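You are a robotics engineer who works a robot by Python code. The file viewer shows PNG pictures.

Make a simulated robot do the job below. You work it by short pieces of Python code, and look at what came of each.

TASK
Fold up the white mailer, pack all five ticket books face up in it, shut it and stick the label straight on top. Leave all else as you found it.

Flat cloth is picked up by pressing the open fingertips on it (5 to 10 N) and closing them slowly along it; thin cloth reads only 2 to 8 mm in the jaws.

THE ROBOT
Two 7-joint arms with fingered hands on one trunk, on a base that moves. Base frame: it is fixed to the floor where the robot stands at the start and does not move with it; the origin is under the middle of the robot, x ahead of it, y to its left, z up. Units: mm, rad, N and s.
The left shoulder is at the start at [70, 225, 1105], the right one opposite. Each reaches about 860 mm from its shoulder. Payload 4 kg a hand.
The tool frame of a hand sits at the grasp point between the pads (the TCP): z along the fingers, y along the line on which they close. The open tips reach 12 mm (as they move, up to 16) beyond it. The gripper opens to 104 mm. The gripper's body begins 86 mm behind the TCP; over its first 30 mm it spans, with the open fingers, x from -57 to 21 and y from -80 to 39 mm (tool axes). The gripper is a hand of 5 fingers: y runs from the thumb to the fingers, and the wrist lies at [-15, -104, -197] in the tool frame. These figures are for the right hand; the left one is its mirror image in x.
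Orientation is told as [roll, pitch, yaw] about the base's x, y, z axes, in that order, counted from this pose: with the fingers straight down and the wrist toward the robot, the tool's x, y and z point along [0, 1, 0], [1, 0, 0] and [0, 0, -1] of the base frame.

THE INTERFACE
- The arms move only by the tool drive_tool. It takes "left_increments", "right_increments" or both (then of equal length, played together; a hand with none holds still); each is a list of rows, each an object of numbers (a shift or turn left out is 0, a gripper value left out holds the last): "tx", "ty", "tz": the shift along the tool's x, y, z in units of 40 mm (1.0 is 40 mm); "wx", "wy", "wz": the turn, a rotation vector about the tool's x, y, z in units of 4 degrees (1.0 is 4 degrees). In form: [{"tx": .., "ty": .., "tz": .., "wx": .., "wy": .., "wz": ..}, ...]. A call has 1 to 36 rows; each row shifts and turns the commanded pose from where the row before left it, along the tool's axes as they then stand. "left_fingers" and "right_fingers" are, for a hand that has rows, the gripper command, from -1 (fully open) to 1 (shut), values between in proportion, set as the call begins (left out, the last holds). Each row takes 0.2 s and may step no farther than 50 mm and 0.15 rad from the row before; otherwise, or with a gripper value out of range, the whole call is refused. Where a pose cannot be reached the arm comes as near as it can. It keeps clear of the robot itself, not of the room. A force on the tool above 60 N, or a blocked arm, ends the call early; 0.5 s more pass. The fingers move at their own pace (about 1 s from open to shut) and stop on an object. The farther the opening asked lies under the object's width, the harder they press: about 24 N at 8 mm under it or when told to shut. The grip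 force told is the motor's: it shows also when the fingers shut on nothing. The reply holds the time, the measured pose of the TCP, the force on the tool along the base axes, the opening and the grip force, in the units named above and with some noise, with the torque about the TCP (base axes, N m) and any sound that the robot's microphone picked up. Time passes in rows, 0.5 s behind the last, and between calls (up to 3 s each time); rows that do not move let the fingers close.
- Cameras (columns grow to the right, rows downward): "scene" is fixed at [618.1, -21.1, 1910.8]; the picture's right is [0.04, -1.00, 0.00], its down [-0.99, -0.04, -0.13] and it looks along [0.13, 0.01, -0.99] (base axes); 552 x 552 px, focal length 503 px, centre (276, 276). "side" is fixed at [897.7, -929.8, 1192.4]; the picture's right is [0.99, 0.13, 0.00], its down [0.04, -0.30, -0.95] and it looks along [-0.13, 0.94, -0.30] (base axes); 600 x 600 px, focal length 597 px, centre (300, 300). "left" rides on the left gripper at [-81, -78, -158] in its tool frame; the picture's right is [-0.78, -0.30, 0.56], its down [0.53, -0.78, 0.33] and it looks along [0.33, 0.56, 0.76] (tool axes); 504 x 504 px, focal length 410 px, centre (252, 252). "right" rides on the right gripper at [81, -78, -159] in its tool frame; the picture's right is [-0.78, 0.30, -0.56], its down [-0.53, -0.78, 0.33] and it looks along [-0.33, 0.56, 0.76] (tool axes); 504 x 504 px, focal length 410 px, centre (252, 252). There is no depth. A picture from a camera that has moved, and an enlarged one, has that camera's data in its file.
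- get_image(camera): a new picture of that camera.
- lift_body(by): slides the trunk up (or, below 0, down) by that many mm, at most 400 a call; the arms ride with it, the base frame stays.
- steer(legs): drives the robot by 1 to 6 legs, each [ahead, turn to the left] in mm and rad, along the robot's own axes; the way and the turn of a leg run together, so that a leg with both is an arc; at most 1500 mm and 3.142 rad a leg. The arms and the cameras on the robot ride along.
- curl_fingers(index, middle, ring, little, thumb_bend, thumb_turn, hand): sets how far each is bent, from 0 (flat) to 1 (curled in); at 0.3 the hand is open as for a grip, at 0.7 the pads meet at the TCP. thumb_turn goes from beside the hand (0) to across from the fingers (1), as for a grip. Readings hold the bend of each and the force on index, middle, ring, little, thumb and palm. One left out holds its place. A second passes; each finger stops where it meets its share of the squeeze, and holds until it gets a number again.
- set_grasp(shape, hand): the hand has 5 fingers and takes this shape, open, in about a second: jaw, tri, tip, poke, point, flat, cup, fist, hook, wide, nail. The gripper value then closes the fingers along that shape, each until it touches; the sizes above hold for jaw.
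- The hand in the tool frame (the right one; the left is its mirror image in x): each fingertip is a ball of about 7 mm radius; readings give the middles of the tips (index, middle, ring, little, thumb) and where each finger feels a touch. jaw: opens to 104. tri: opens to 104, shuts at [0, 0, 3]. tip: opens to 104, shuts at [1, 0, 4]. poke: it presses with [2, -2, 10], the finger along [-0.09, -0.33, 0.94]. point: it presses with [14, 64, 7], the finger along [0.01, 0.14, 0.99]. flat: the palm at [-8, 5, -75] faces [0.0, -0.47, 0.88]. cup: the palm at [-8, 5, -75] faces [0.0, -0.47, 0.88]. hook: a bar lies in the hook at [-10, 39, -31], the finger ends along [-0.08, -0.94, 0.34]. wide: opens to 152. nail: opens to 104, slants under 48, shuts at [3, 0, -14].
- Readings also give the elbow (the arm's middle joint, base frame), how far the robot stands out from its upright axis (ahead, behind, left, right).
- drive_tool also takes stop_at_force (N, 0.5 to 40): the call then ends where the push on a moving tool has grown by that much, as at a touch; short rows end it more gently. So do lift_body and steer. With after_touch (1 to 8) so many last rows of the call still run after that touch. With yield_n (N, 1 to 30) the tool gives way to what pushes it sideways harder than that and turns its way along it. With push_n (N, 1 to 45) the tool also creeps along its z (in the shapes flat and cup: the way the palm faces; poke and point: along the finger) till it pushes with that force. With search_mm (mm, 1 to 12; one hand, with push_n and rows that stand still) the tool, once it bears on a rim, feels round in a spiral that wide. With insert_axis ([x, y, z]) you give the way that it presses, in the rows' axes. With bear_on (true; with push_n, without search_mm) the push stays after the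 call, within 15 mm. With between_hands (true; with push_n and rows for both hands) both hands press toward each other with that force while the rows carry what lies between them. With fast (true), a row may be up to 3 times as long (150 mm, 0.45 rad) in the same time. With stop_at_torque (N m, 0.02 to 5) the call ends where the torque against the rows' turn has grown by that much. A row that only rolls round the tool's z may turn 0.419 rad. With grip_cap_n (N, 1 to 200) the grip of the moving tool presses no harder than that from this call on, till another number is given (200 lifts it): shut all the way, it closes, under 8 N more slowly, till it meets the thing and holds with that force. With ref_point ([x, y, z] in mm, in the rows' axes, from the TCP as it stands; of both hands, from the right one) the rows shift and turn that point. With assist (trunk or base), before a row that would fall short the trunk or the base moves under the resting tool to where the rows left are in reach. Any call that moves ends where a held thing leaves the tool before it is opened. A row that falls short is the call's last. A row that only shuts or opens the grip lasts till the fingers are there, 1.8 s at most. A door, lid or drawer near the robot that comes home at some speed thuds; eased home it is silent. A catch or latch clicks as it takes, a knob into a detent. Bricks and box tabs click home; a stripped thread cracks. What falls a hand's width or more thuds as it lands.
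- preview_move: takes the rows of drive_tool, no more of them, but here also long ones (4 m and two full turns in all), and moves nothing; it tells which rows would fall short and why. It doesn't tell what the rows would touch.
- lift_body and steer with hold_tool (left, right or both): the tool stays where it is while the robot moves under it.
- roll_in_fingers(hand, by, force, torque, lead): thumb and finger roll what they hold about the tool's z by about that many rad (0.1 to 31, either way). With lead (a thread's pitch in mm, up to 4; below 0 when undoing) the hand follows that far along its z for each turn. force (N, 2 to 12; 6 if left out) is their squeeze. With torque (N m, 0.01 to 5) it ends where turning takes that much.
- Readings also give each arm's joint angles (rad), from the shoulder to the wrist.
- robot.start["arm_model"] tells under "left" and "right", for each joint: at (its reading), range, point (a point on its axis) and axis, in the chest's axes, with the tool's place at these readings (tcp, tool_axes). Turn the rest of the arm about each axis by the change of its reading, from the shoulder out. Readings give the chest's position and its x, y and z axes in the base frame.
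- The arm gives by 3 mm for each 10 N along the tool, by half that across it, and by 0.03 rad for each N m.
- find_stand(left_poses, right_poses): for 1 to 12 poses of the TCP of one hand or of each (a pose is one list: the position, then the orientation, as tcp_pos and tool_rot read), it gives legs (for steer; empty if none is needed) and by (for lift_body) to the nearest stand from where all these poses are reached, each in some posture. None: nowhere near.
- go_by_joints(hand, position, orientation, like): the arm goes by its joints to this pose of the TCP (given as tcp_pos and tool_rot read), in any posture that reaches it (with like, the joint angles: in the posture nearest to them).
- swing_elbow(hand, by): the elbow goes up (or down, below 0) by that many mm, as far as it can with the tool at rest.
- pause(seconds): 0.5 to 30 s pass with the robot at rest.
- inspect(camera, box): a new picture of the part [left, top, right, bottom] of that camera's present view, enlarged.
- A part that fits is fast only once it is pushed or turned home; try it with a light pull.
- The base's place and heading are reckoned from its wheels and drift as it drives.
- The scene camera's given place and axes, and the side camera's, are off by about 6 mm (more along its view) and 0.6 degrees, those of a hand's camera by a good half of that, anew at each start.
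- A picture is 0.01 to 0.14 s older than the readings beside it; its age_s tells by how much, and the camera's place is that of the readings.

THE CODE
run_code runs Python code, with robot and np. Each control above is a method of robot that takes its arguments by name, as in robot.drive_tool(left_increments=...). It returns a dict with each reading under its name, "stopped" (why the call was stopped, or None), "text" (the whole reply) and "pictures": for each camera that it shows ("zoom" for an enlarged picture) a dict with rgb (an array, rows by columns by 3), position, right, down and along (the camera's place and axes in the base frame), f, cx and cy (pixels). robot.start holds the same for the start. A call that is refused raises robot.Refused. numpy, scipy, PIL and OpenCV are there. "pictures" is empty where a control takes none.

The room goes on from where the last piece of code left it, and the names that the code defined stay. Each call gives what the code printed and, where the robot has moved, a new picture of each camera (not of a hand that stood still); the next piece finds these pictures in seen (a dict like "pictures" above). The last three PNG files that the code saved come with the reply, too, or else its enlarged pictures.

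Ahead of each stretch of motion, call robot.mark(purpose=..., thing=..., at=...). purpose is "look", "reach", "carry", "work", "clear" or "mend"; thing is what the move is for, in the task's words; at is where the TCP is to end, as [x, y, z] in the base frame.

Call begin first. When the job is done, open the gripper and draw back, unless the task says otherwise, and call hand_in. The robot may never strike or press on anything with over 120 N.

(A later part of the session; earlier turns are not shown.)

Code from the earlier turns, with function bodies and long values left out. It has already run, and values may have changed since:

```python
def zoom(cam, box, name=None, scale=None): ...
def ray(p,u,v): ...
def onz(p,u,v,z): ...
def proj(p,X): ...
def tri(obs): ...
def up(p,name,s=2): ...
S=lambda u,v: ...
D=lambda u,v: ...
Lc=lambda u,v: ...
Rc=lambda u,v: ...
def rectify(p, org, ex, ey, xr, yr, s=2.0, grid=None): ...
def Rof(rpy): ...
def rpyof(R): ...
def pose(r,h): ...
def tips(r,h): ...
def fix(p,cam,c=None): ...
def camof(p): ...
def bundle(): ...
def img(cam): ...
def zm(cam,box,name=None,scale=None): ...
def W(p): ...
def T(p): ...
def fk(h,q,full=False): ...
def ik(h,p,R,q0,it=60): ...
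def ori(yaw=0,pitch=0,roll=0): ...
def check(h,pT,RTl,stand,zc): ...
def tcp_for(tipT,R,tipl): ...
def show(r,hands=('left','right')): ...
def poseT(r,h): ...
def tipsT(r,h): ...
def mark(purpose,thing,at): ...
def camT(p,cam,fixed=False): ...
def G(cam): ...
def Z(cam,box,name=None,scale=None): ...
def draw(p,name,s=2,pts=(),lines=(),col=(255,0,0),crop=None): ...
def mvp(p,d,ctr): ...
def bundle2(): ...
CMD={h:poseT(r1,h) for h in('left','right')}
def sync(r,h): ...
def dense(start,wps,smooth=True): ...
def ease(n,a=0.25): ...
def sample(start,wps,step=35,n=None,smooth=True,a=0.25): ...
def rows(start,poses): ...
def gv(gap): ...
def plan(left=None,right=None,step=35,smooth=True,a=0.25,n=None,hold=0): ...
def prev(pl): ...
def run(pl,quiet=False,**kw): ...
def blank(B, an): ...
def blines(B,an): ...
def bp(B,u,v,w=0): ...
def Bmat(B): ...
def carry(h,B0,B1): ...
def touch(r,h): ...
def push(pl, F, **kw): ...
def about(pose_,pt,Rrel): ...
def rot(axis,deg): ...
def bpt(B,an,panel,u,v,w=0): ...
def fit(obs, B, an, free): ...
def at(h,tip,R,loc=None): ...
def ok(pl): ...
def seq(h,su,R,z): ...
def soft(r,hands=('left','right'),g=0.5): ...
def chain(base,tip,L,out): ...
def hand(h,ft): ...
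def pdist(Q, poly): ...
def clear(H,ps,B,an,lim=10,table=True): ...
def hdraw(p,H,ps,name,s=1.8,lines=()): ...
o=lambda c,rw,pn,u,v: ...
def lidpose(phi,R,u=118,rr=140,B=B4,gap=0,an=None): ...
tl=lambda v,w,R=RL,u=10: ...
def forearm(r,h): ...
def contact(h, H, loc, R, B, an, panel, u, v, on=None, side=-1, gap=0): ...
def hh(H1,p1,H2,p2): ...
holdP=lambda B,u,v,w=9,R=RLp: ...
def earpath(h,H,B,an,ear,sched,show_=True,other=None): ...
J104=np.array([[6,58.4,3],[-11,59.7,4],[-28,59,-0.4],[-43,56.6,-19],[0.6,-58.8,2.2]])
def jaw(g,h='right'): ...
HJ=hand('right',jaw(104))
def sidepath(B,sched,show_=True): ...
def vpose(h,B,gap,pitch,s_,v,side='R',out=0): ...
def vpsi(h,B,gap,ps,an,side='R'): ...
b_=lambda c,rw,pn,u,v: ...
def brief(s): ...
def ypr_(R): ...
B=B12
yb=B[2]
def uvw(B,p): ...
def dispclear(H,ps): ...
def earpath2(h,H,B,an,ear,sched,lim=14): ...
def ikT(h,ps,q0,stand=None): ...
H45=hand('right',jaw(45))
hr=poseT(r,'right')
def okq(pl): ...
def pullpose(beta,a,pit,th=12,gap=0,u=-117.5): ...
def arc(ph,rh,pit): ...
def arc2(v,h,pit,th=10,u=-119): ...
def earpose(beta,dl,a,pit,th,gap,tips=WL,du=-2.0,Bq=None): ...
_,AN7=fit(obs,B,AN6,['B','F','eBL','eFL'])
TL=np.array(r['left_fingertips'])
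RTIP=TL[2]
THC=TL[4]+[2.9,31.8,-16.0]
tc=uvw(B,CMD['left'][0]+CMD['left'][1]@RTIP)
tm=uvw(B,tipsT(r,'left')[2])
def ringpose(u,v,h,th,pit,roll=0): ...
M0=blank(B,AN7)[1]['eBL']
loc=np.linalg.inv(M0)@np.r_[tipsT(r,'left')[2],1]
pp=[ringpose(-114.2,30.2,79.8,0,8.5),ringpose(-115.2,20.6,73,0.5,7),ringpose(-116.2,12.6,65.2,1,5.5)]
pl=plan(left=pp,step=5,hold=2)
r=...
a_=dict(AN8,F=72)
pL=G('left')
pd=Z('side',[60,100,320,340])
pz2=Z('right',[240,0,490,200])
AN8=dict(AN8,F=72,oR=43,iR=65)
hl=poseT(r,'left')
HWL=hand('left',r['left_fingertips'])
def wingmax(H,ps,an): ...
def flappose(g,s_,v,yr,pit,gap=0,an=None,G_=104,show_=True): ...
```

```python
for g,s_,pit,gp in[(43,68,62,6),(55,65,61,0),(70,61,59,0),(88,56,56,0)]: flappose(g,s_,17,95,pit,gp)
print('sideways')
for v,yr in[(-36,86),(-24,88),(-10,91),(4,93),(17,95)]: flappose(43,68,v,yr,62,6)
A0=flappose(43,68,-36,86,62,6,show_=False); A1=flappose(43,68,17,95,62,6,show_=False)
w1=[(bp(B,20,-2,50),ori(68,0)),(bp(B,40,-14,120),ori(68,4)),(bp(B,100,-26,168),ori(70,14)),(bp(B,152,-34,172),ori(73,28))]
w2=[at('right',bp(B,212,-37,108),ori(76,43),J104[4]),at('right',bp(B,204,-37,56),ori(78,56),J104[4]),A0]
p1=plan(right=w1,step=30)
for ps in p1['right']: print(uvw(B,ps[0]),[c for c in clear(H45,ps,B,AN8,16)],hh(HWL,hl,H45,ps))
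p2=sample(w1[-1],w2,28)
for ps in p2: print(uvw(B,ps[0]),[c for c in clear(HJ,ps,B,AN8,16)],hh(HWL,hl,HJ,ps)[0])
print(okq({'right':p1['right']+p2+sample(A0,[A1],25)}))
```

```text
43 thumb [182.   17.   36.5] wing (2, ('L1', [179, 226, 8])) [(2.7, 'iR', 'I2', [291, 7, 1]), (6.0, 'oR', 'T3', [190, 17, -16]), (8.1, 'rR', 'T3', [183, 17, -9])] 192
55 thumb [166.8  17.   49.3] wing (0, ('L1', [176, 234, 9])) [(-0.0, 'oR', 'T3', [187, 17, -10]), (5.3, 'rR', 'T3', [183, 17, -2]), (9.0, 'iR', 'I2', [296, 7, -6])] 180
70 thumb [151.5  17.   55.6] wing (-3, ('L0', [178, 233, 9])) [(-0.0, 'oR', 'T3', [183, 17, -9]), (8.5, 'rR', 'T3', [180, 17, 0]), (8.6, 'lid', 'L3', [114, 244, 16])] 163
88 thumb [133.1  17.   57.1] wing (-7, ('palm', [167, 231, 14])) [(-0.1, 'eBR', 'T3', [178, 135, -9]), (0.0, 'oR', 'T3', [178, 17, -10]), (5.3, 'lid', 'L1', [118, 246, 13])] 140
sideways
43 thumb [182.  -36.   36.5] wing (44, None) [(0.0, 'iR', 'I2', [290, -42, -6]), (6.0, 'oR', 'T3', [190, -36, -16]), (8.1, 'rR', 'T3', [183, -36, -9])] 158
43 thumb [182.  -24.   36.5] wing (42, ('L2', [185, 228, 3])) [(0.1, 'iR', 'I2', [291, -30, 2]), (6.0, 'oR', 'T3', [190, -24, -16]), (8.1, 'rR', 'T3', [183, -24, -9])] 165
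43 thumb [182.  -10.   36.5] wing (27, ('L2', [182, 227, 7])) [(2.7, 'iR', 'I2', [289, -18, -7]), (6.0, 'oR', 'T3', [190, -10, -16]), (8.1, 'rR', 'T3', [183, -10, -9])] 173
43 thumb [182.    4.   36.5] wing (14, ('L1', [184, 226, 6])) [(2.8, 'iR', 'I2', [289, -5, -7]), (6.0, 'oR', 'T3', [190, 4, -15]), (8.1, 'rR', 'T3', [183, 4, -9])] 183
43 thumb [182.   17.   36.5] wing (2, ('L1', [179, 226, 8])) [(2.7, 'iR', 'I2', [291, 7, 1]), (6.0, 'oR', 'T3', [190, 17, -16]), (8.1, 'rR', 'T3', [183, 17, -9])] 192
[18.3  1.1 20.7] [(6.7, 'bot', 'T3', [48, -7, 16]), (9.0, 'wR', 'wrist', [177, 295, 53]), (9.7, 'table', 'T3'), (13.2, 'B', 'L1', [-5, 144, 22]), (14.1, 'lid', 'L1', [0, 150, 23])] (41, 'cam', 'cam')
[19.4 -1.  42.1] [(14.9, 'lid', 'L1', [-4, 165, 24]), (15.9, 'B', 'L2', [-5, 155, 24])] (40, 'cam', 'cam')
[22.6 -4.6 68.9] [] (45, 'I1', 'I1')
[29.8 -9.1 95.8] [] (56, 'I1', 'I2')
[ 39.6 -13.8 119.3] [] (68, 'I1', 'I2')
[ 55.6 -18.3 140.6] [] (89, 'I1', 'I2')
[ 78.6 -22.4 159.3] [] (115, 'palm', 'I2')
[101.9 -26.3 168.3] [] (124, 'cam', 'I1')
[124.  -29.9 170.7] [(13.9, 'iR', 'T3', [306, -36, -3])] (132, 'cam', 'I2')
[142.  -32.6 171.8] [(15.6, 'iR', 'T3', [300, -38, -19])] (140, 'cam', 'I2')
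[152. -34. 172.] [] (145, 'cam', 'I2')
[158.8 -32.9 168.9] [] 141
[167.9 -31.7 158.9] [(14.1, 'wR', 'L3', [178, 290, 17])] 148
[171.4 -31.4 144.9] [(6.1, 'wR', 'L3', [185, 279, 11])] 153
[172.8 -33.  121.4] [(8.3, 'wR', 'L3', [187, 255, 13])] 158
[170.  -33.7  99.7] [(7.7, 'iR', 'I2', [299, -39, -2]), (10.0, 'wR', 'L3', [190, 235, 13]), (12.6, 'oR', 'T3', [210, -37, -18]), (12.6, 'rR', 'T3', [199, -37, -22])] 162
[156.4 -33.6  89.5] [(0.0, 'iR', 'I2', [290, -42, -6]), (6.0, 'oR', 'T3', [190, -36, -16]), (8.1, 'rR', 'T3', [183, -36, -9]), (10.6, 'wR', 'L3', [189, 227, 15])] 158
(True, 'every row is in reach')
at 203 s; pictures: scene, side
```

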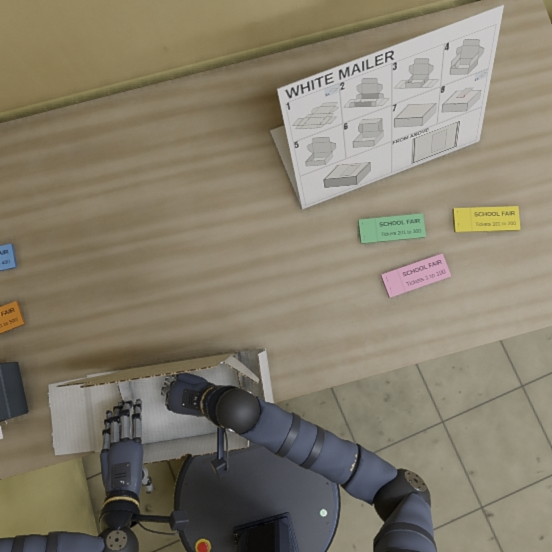

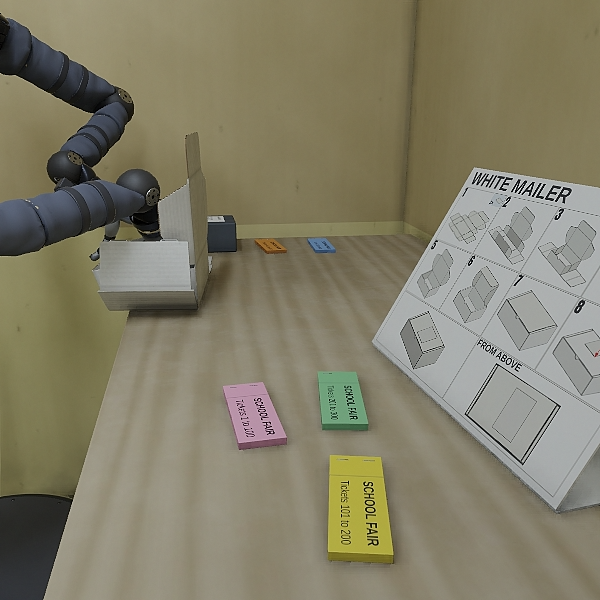

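```python
lft=(CMD['left'][0]+bp((0,0,yb),0,-0.9,-0.5),CMD['left'][1])
p1=plan(right=w1,step=30); p1['left']=[lft]*len(p1['right'])
mark('reach','white mailer, right side wall',A0[0]); r=run(p1); touch(r,'left')
A0=flappose(43,71,-36,86,62,3.5); A1=flappose(43,71,17,95,62,3.5)
w2=[at('right',bp(B,212,-39,108),ori(76,43),J104[4]),at('right',bp(B,203,-38,58),ori(78,56),J104[4]),A0]
if r['left_finger forces'][2]>3.5:
    pl=plan(right=w2,step=24)
    if ok(pl): r=run(pl,right_fingers=-1); show(r,['left']); touch(r,'right')
pr=G('right'); ps=Z('scene',[40,320,300,500]); pd=Z('side',[40,100,300,340])
draw(pr,'s0.png',1.8,lines=blines(B,AN8)); draw(ps,'s1.png',1.8,lines=blines(B,AN8)); draw(pd,'s2.png',1.4,lines=blines(B,AN8))
```

```text
R t=206.4 p[143.1   5.  171.8] ypr[72.9 27.8  0.1] F[-0.3 -0.3  0.7] gap 45.0 ff[0.0, 0.0, 0.0, 0.0, 0.1, 0.1] q[-0.16, 0.79, -0.16, 2.21, -1.57, 0.95, 2.22] elb[ 474.5 -306.9  248.3]
L t=206.4 p[-96.5  -1.4  43.2] ypr[-5.9  7.   0.1] F[ 0.3 -1.8  7.1] gap 151.6 ff[0.0, 0.0, 7.8, 0.0, 0.0, 0.0] q[1.06, 0.68, -2.14, 2.24, -0.11, -1.45, 1.94] elb[-397.1  -53.8  345.7]
  > left joints allow a turn about the tool's z of: [1.396, -0.873]
  > right joints allow a turn about the tool's z of: [1.047, -4.014]
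   off [-1.7  0.8 -0.2] [-0.1 -0.1 -0. ]
   off [0.8 0.9 3.9] [ 1.6 -0.   0.1]
  touch [None, None, [-3.8, 5.8, 5.4], None, None] tips [[-6.3, 83.5, -15.0], [10.9, 82.9, -13.6], [28.2, 83.2, -17.5], [45.1, 77.5, -37.5], [0.2, -83.6, -15.2]]
43 thumb [182.5 -36.   40.4] wing (44, None) [(3.4, 'iR', 'I2', [295, -41, 1]), (3.5, 'oR', 'T3', [193, -36, -13]), (4.5, 'rR', 'T3', [187, -36, -8])] 157
43 thumb [182.5  17.   40.4] wing (2, ('L1', [179, 230, 8])) [(3.5, 'oR', 'T3', [193, 17, -13]), (4.5, 'rR', 'T3', [187, 17, -8]), (6.2, 'iR', 'I2', [295, 7, 0])] 191
7 rows ok
R t=208.3 p[148.6   4.7  93.2] ypr[79.4 61.8 -0.5] F[ 0.3 -0.6 -0.5] gap 100.8 ff[0.1, 0.0, 0.1, 0.0, 0.1, 0.0] q[-0.18, 0.44, -0.09, 1.53, -0.92, 1.36, 1.27] elb[ 380.5 -321.2  188.5]
  > right joints allow a turn about the tool's z of: [5.061, -6.283]
   off [-1.2  0.8 -0.2] [ 0.2 -0.2 -0.1]
L t=208.3 p[-96.6  -2.1  42.7] ypr[-5.8  6.7 -0.1] F[ 0.7 -1.6  5.9] gap 151.6 ff[0.0, 0.0, 5.5, 0.0, 0.0, 0.0] q[1.06, 0.68, -2.14, 2.24, -0.11, -1.45, 1.94] elb[-397.1  -53.8  345.7]
  > right joints allow a turn about the tool's z of: [5.061, -6.283]
  touch [None, None, None, None, None] tips [[5.4, 56.1, 3.5], [-11.9, 59.2, 3.8], [-27.5, 59.7, 0.3], [-41.8, 55.7, -17.6], [0.3, -58.6, 2.5]]
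at 208 s; pictures: scene, right, side, s0.png, s1.png, s2.png
```

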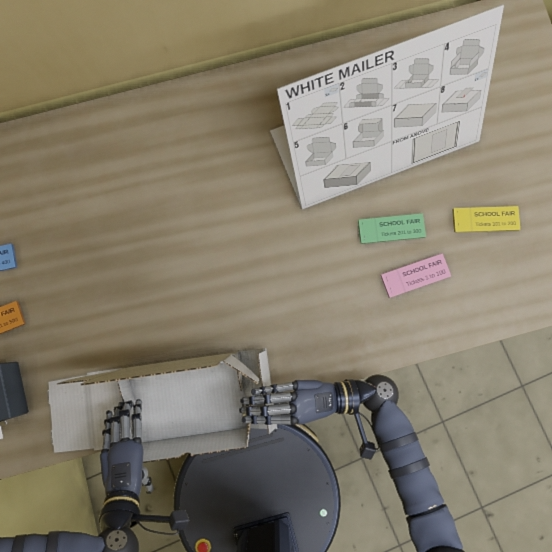

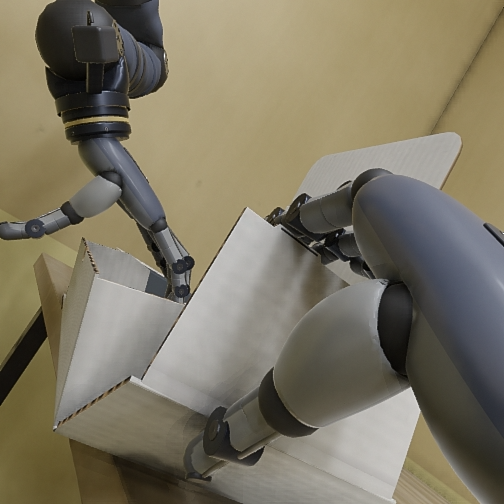

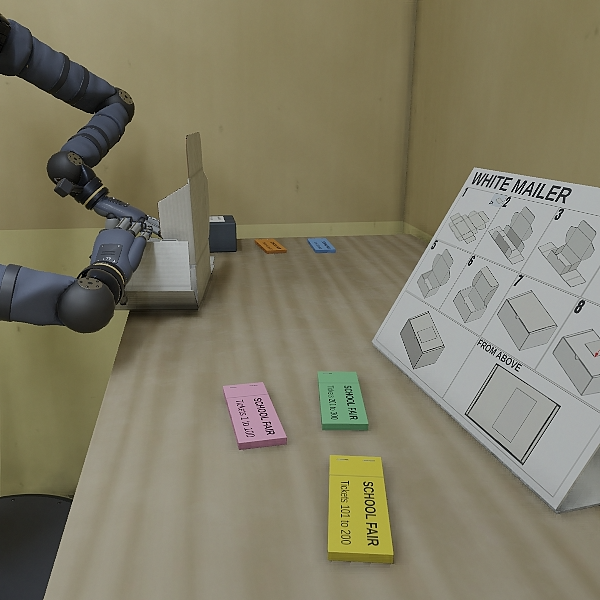

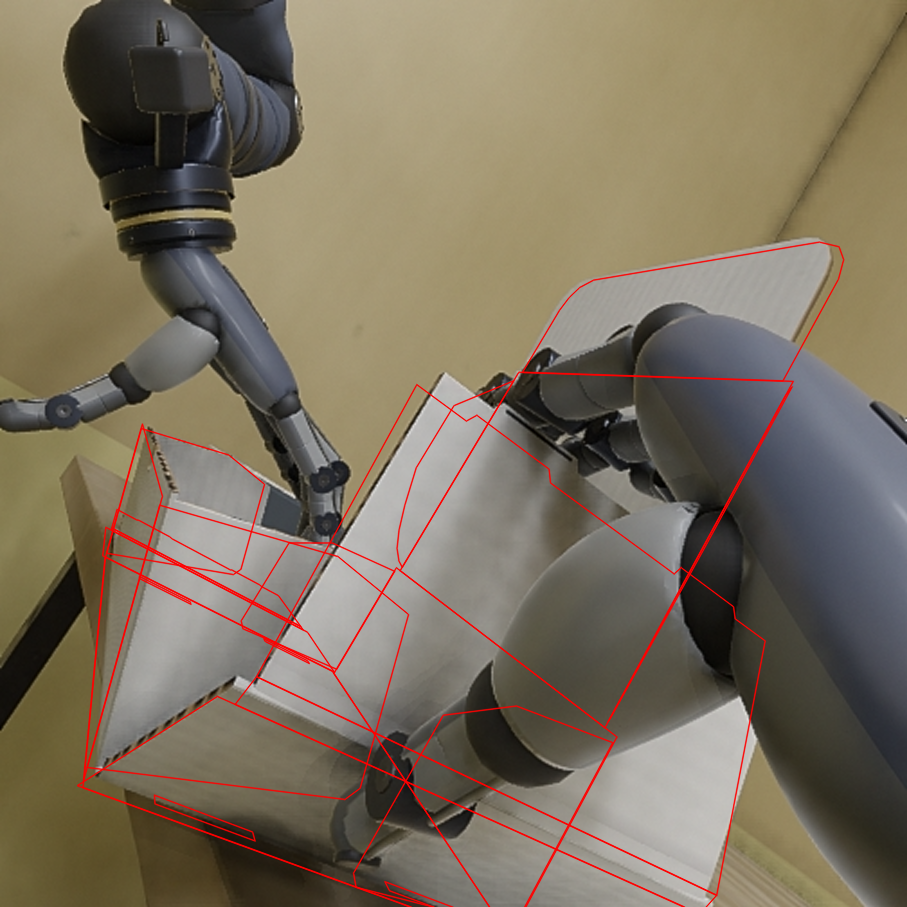

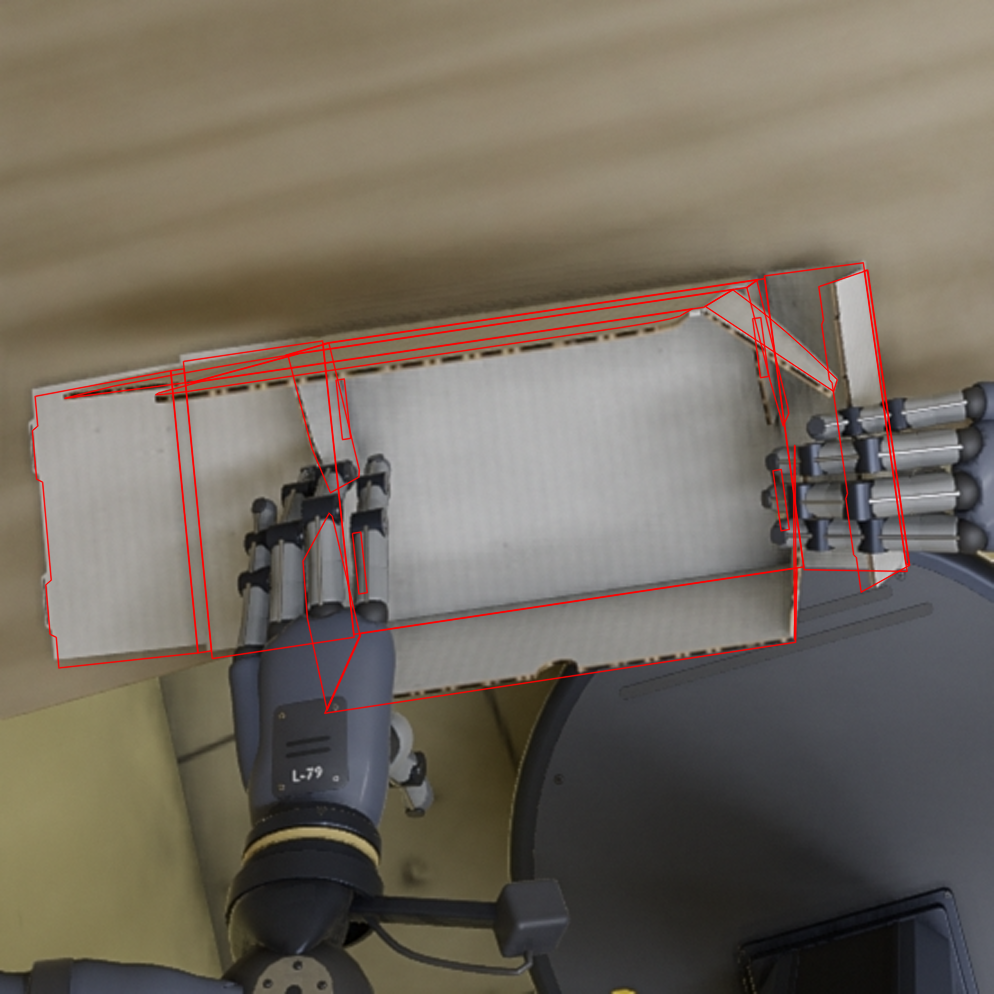

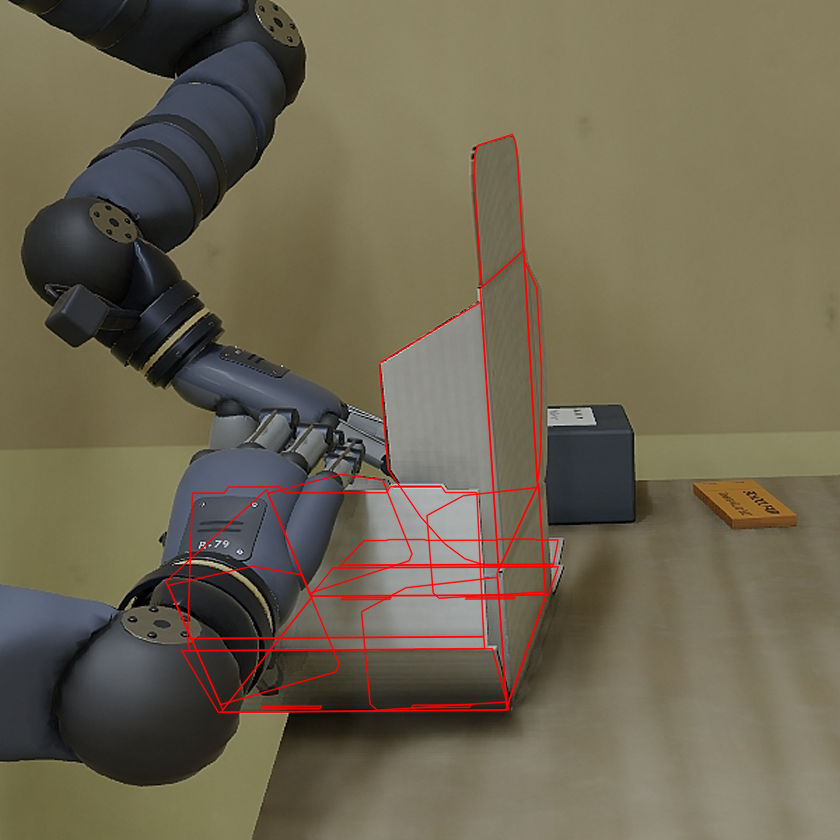

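```python
ps2=Z('scene',[40,340,290,480])
obs=[(ps,33/1.8,390/1.8,'iL',-279.6,72,0),(ps,57/1.8,660/1.8,'iL',-279.6,-72,0),(ps,182/1.8,355/1.8,'oL',-198,79,0),(ps,864/1.8,263/1.8,'oR',198,79,0),(ps,794/1.8,638/1.8,'F',118,-154.5,0),
 (pr,97/1.8,776/1.8,'bot',121.7,-79,0),(pr,236/1.8,679/1.8,'oR',198,-79,0),(pr,444/1.8,373/1.8,'iR',279.6,-72,0),(pr,174/1.8,495/1.8,'F',118,-154.5,0),(pr,149/1.8,428/1.8,'F',-118,-154.5,0),(pd,509/1.4,708/1.4,'bot',121.7,77.5,0),(pd,496/1.4,648/1.4,'oR',198,79,0)]
B13,AN9=fit(obs,B,AN8,['X','Y','yaw','oR','iR','F']); print(np.round(B,1),np.round(B13,1))
hl=poseT(r,'left')
def onplane(p,c,rw,ps_,x=0):
    d=np.array(p['along'])+np.array(p['right'])*(c-p['cx'])/p['f']+np.array(p['down'])*(rw-p['cy'])/p['f']
    o=ps_[1].T@(p['position']-ps_[0]); d=ps_[1].T@d; return o+d*(x-o[0])/d[0]
pz=Z('right',[0,130,200,300]); draw(pz,'s0.png',2,pts=tipsT(r,'left'))
for c,rw in [(10,431),(40,430),(64,428),(100,413),(132,402),(160,392),(190,375),(215,352),(240,365),(262,395)]: print(np.round(onplane(pr,c/1.8,rw/1.8,hl),0),np.round(uvw(B,hl[0]+hl[1]@onplane(pr,c/1.8,rw/1.8,hl))))
```

```text
fit {'X': -2.4, 'Y': 58.6, 'yaw': -7.2, 'oR': 44.7, 'iR': 54.8, 'F': 72.7} res mm [0.9 0.6 0.3 2.6 0.8 5.1 2.6 0.3 1.4 0.4 1.  1.7]
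[-2.  56.2 -6.9] [-2.4 58.6 -7.2  0. ]
[  0. -81.  -9.] [ -85. -150.   42.]
[  0. -70. -15.] [ -86. -140.   49.]
[  0. -61. -20.] [ -86. -132.   56.]
[  0. -50. -34.] [ -86. -123.   71.]
[  0. -39. -46.] [ -86. -113.   83.]
[  0. -29. -56.] [ -86. -105.   95.]
[  0. -20. -71.] [-86. -98. 111.]
[  0. -15. -87.] [-86. -94. 128.]
[  0.  -0. -87.] [-87. -80. 129.]
[  0.  17. -78.] [-87. -61. 122.]
at 208 s; pictures: s0.png
```

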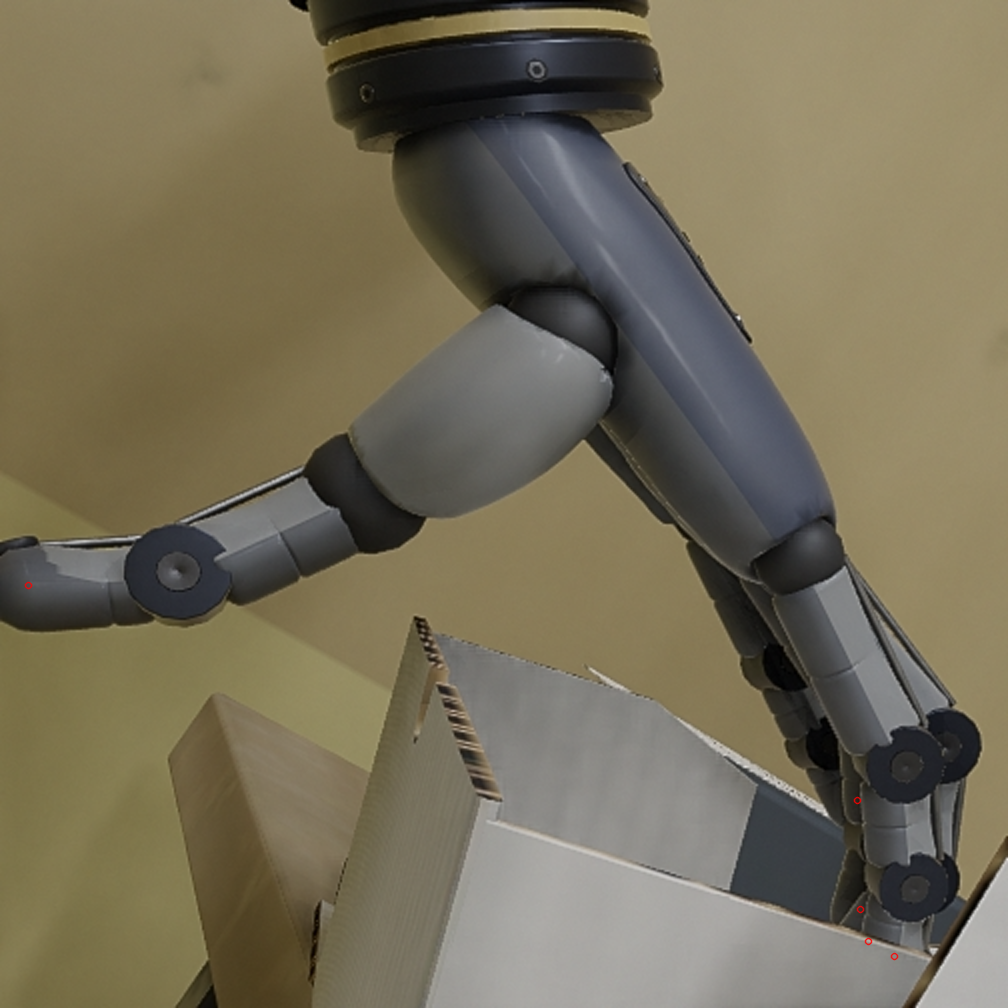

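```python
B=B13[:3]; yb=B[2]; AN9=dict(AN9,iR=58)
print(uvw(B,tipsT(r,'left')))
pL=Z('left',[130,130,280,310]); draw(pL,'s0.png',1.7,lines=blines(B,AN9),pts=tipsT(r,'left'))
pz=Z('scene',[85,365,165,445]); draw(pz,'s1.png',1.5,lines=blines(B,AN9),pts=tipsT(r,'left'))
UND=np.array([[0,-81,-9],[0,-70,-15],[0,-61,-20],[0,-50,-34],[0,-39,-46],[0,-29,-56],[0,-20,-71],[0,-15,-87.]])
RTIP=np.array(r['left_fingertips'][2]); cL=CMD['left']; piv=cL[0]+cL[1]@(RTIP+[0,3,6]); print('cmd ring',uvw(B,cL[0]+cL[1]@RTIP))
def turned(th,dp,base=None):
    base=base or cL; ax=base[1][:,0]*-1; ax=np.array([np.cos(np.radians(yb+1.3)),np.sin(np.radians(yb+1.3)),0])
    return about(base,piv,rot([0,0,1],th)@rot(ax,dp))
hr=poseT(r,'right')
for th,dp in[(0,0),(28,0),(34,0),(28,6),(32,6),(26,12),(30,12)]:
    ps_=about(turned(th,dp),piv,np.eye(3)); pm=turned(th,dp,hl); Q=np.array([uvw(B,pm[0]+pm[1]@x) for x in UND])
    print(th,dp,'underside at h78',np.round([np.interp(78,Q[:,2],Q[:,k]) for k in range(2)],1),'wrist',pm[0]+pm[1]@np.array([15,-104,-197]),hh(HWL,pm,HJ,hr),[hh(HWL,pm,hand('right',jaw(g)),vpose('right',B,g,p_,s_,17))[0] for g,p_,s_ in[(104,56,56),(56,15,50),(56,-5,48)]],okq(plan(left=[ps_],step=25))[0])
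```

```text
[[ -81.6    9.2   67.4]
 [ -98.7    8.3   65.9]
 [-115.3    8.3   69.6]
 [-132.8   -0.7   88.9]
 [ -83.9 -156.9   48. ]]
cmd ring [-115.8    8.6   64.6]
0 0 underside at h78 [ -84.7 -120.4] wrist [-124.5 -126.2  226.2] (157, 'cam', 'I3') [140, 122, 107] True
28 0 underside at h78 [-26.1 -90.3] wrist [ -24.2 -105.6  226.2] (59, 'cam', 'I3') [80, 77, 35] True
34 0 underside at h78 [-15.9 -80.3] wrist [ -4.7 -94.9 226.2] (43, 'cam', 'I3') [58, 57, 23] True
28 6 underside at h78 [-29.6 -84. ] wrist [ -18.  -120.7  203.2] (54, 'cam', 'I3') [85, 80, 41] True
32 6 underside at h78 [-23.2 -77.7] wrist [  -3.9 -113.4  203.2] (39, 'cam', 'I3') [69, 65, 30] True
26 12 underside at h78 [-34.4 -84.5] wrist [ -20.5 -137.   178.6] (62, 'cam', 'I3') [100, 94, 59] True
30 12 underside at h78 [-27.8 -78.5] wrist [  -5.3 -129.8  178.6] (45, 'cam', 'I3') [85, 78, 47] True
at 208 s; pictures: scene, side, s0.png, s1.png
```

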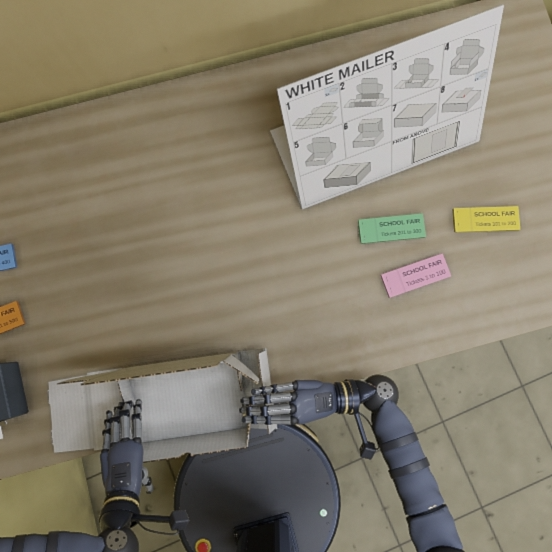

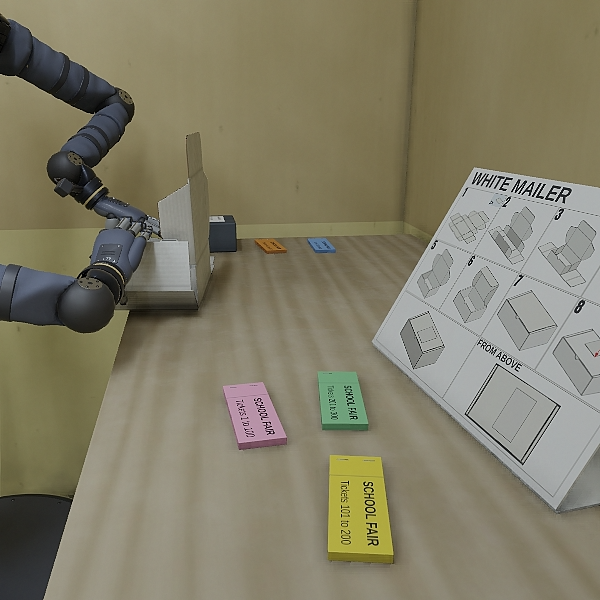

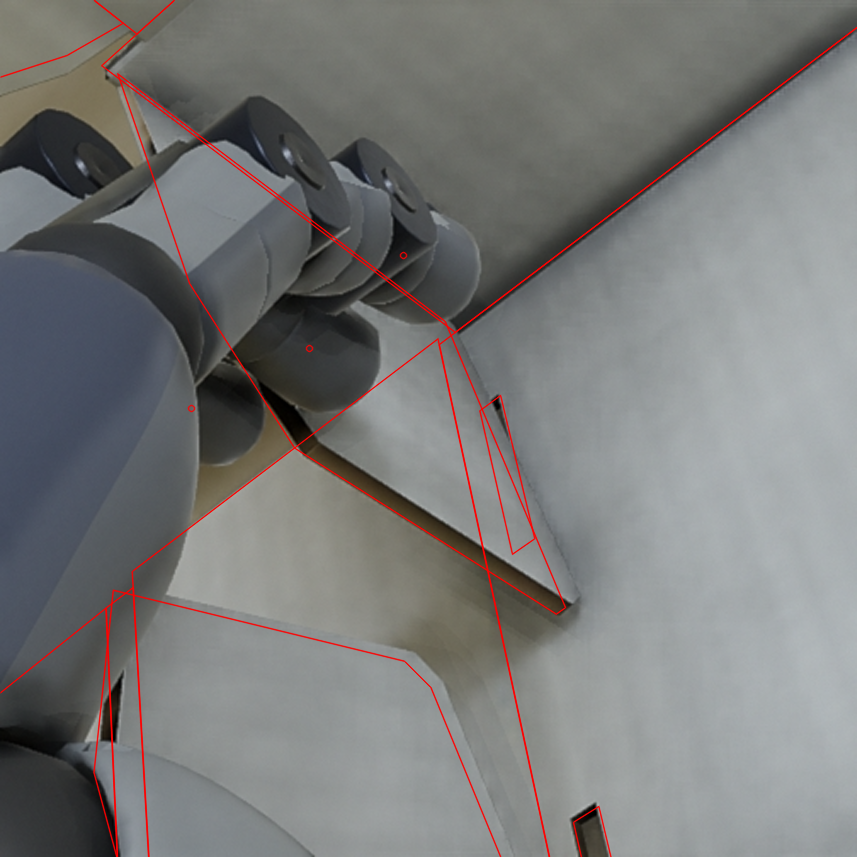

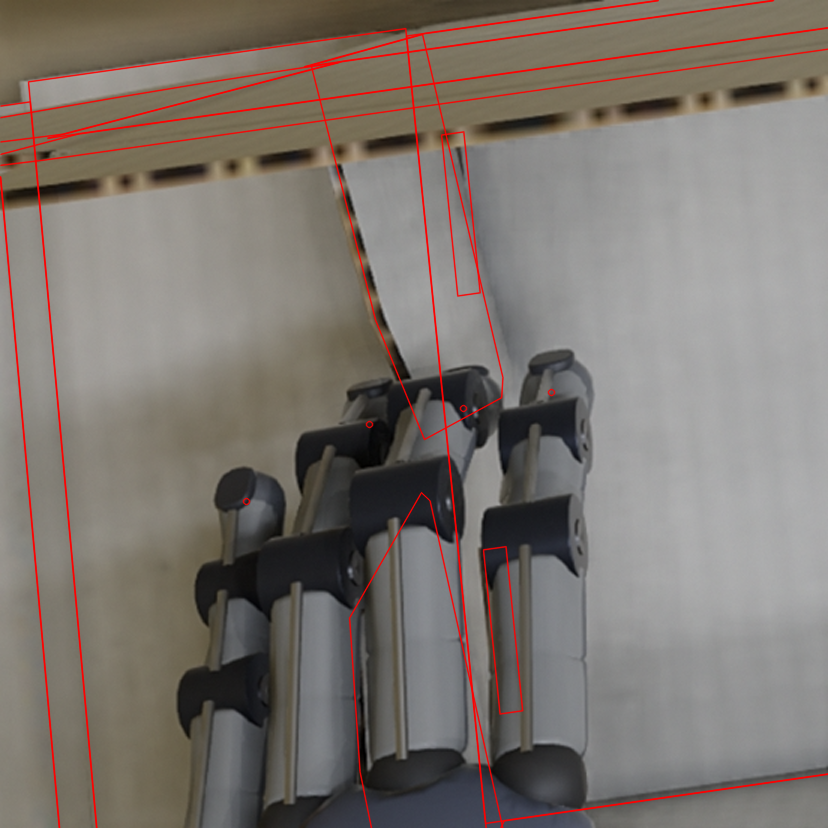

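```python
piv=cL[0]+cL[1]@(RTIP+[-2,4,7])
pp=[turned(10,4),turned(20,8),turned(27,11)]
for th,dp,F_ in[(10,4,72),(20,8,76),(27,11,88)]: print([c for c in clear(HWL,turned(th,dp,hl),B,dict(AN9,F=F_),10)])
pl=plan(left=pp,step=13,hold=1)
if ok(pl):
    mark('work','white mailer, front wall',pp[-1][0]); r=run(pl); touch(r,'left'); print(uvw(B,tipsT(r,'left')))
a_=dict(AN9,F=88)
pr=G('right'); ps=Z('scene',[40,320,300,500]); pL=G('left')
draw(pr,'s0.png',1.8,lines=blines(B,a_)); draw(ps,'s1.png',1.8,lines=blines(B,a_)); draw(pL,'s2.png',1.8,lines=blines(B,a_))
```

```text
[(-0.5, 'eBL', 'R3', [-184, 147, -4]), (8.0, 'eFL', 'L2', [-195, -151, -7])]
[(-1.0, 'eBL', 'R3', [-185, 147, -3]), (5.1, 'eFL', 'L2', [-191, -151, -1])]
[(-1.4, 'eBL', 'R3', [-186, 147, -3]), (7.9, 'eFL', 'L2', [-172, -163, 4])]
12 rows ok
L t=210.9 p[-60.   19.8  24.4] ypr[21.2 16.3 -0.2] F[-1.2 -1.4  2.9] gap 151.6 ff[0.0, 0.1, 0.3, 0.1, 2.8, 0.0] q[0.82, 0.37, -1.95, 1.97, -0.1, -1.92, 2.17] elb[-305.7  -59.   264.4]
  > left joints allow a turn about the tool's z of: [2.094, -0.175]
   off [0.9 0.2 1.2] [-0.1 -0.3  0. ]
  touch [None, None, [4.6, -13.0, -23.2], None, [-7.0, 50.8, -44.4]] tips [[-6.3, 83.5, -15.0], [10.9, 82.9, -13.6], [27.7, 83.7, -16.0], [46.6, 77.7, -37.3], [0.0, -82.8, -14.9]]
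[[ -82.9   23.9   62.3]
 [ -97.9   15.6   60.7]
 [-112.7    7.7   63.2]
 [-123.9  -11.6   81.9]
 [ -12.5 -119.4   15.4]]
at 211 s; pictures: scene, left, side, s0.png, s1.png, s2.png
```

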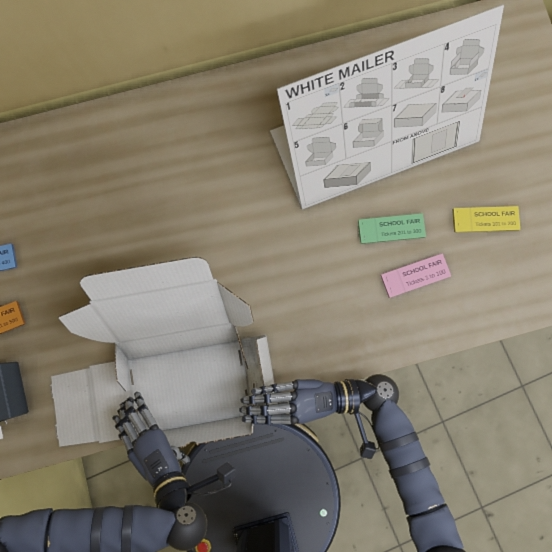

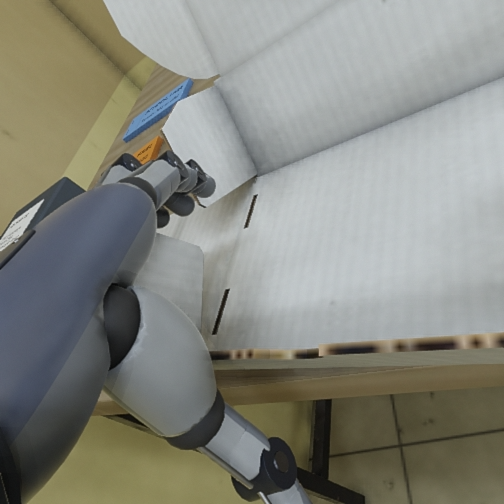

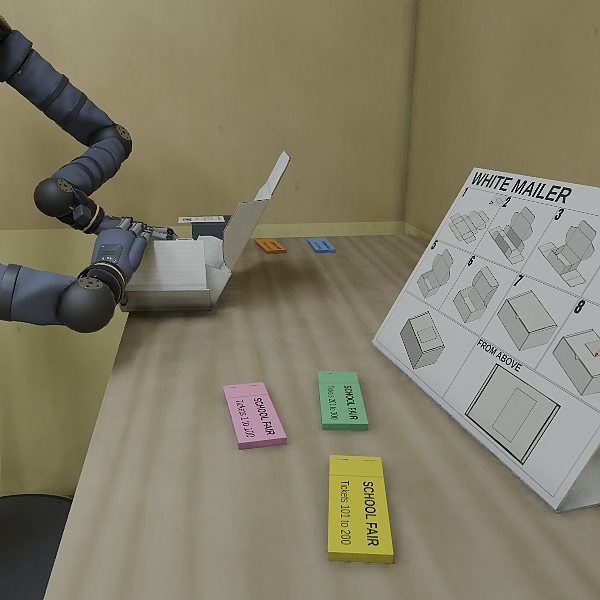

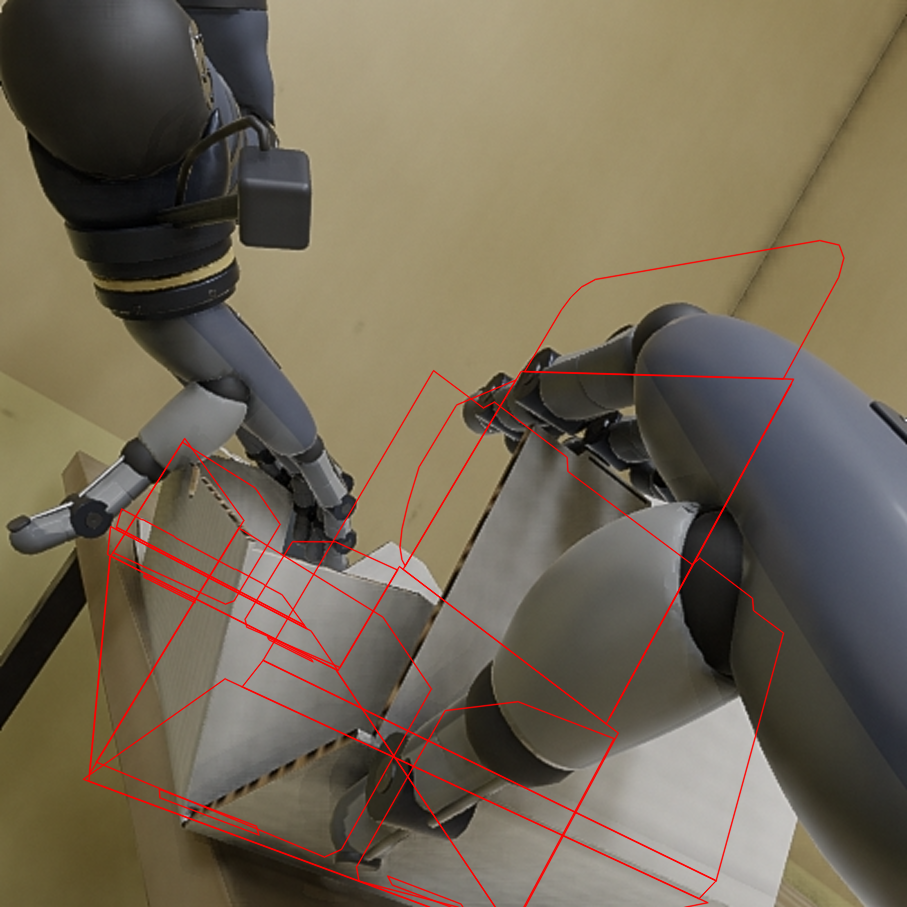

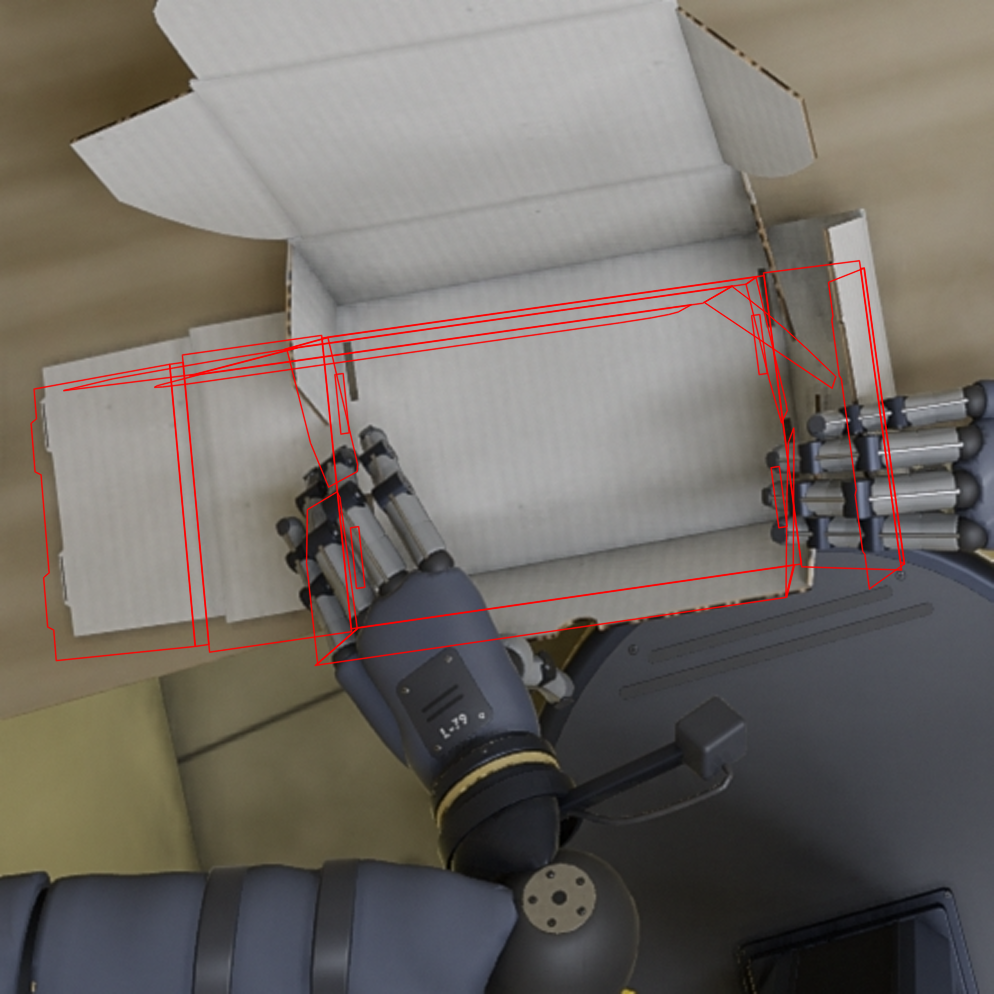

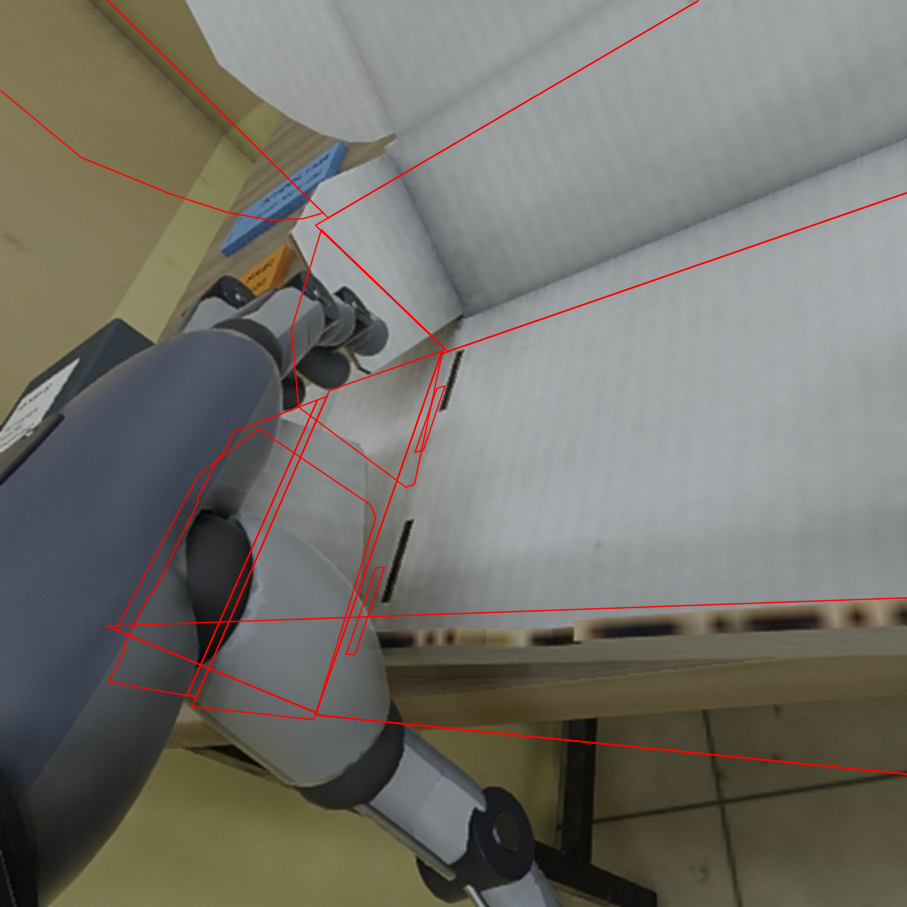

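```python
show(r,['left']); r=robot.pause(seconds=0.5); show(r); touch(r,'right')
pd=Z('side',[60,130,320,340]); draw(pd,'s2.png',1.4)
obs=[(ps,43/1.8,368/1.8,'iL',-279.6,72,0),(ps,76/1.8,635/1.8,'iL',-279.6,-72,0),(ps,190/1.8,329/1.8,'oL',-198,79,0),(ps,228/1.8,623/1.8,'oL',-198,-79,0),(ps,862/1.8,210/1.8,'oR',198,79,0),(ps,810/1.8,588/1.8,'F',118,-154.5,0),
 (ps,348/1.8,342/1.8,'bot',-114.5,57,0),(ps,354/1.8,400/1.8,'bot',-114.5,25,0),(ps,73/1.8,143/1.8,'wL',-178,275,0),(ps,192/1.8,80/1.8,'lid',-110.7,305.8,0),(ps,803/1.8,100/1.8,'wR',178,275,0),(ps,828/1.8,228/1.8,'iR',279.6,72,0),
 (pr,184/1.8,822/1.8,'bot',121.7,-79,0),(pr,358/1.8,733/1.8,'oR',198,-79,0),(pr,531/1.8,428/1.8,'iR',279.6,-72,0),(pr,249/1.8,543/1.8,'F',118,-154.5,0),(pr,390/1.8,543/1.8,'eBL',-191,137,0),
 (pL,460/1.8,352/1.8,'bot',-114.5,57,0),(pL,445/1.8,409/1.8,'bot',-114.5,25,0),(pL,409/1.8,521/1.8,'bot',-114.5,-25,0),(pL,387/1.8,600/1.8,'bot',-114.5,-57,0),(pL,290/1.8,234/1.8,'eBL',-191,137,0),(pL,322/1.8,183/1.8,'eBL',-166.5,149,0),(pL,365/1.8,370/1.8,'eBL',-189,82,0),(pL,217/1.8,63/1.8,'wL',-178,221,0)]
B14,AN10=fit(obs,B,dict(AN9,B=60,F=76),['X','Y','yaw','tilt','oR','iR','F','B','eBL','oL','wR'])
draw(ps,'s1.png',1.8,lines=blines(B14,AN10))
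```

```text
L t=210.9 p[-60.   19.8  24.4] ypr[21.2 16.3 -0.2] F[-1.2 -1.4  2.9] gap 151.6 ff[0.0, 0.1, 0.3, 0.1, 2.8, 0.0] q[0.82, 0.37, -1.95, 1.97, -0.1, -1.92, 2.17] elb[-305.7  -59.   264.4]
  > left joints allow a turn about the tool's z of: [2.094, -0.175]
L t=211.4 p[-60.   19.7  24.2] ypr[21.2 16.3 -0.2] F[-1.4 -1.1  3.5] gap 151.6 ff[0.1, 0.0, 0.5, 0.1, 2.7, 0.0] q[0.82, 0.37, -1.95, 1.97, -0.1, -1.92, 2.17] elb[-305.7  -59.   264.4]
R t=211.4 p[148.8   5.   92.9] ypr[79.4 61.6 -0.3] F[-0.1  0.3  0.3] gap 100.8 ff[0.1, 0.1, 0.0, 0.0, 0.2, 0.0] q[-0.18, 0.44, -0.09, 1.53, -0.92, 1.36, 1.28] elb[ 383.1 -320.4  188.2]
  touch [None, None, None, None, None] tips [[5.4, 56.1, 3.5], [-11.9, 59.2, 3.8], [-27.5, 59.7, 0.3], [-41.8, 55.7, -17.6], [0.3, -58.6, 2.5]]
fit {'X': 8.4, 'Y': 78.2, 'yaw': -5.3, 'tilt': 0.1, 'oR': 46.9, 'iR': 56.3, 'F': 70.9, 'B': 62.0, 'eBL': 90.6, 'oL': -0.2, 'wR': 43.2} res mm [0.9 0.7 0.8 0.5 1.5 0.1 0.5 0.9 1.4 1.4 0.1 0.3 5.3 2.5 0.6 1.2 0.6 1.  1.4 1.2 2.1 1.1 1.8 1.9 1.2]
at 211 s; pictures: scene, side, s2.png, s1.png
```

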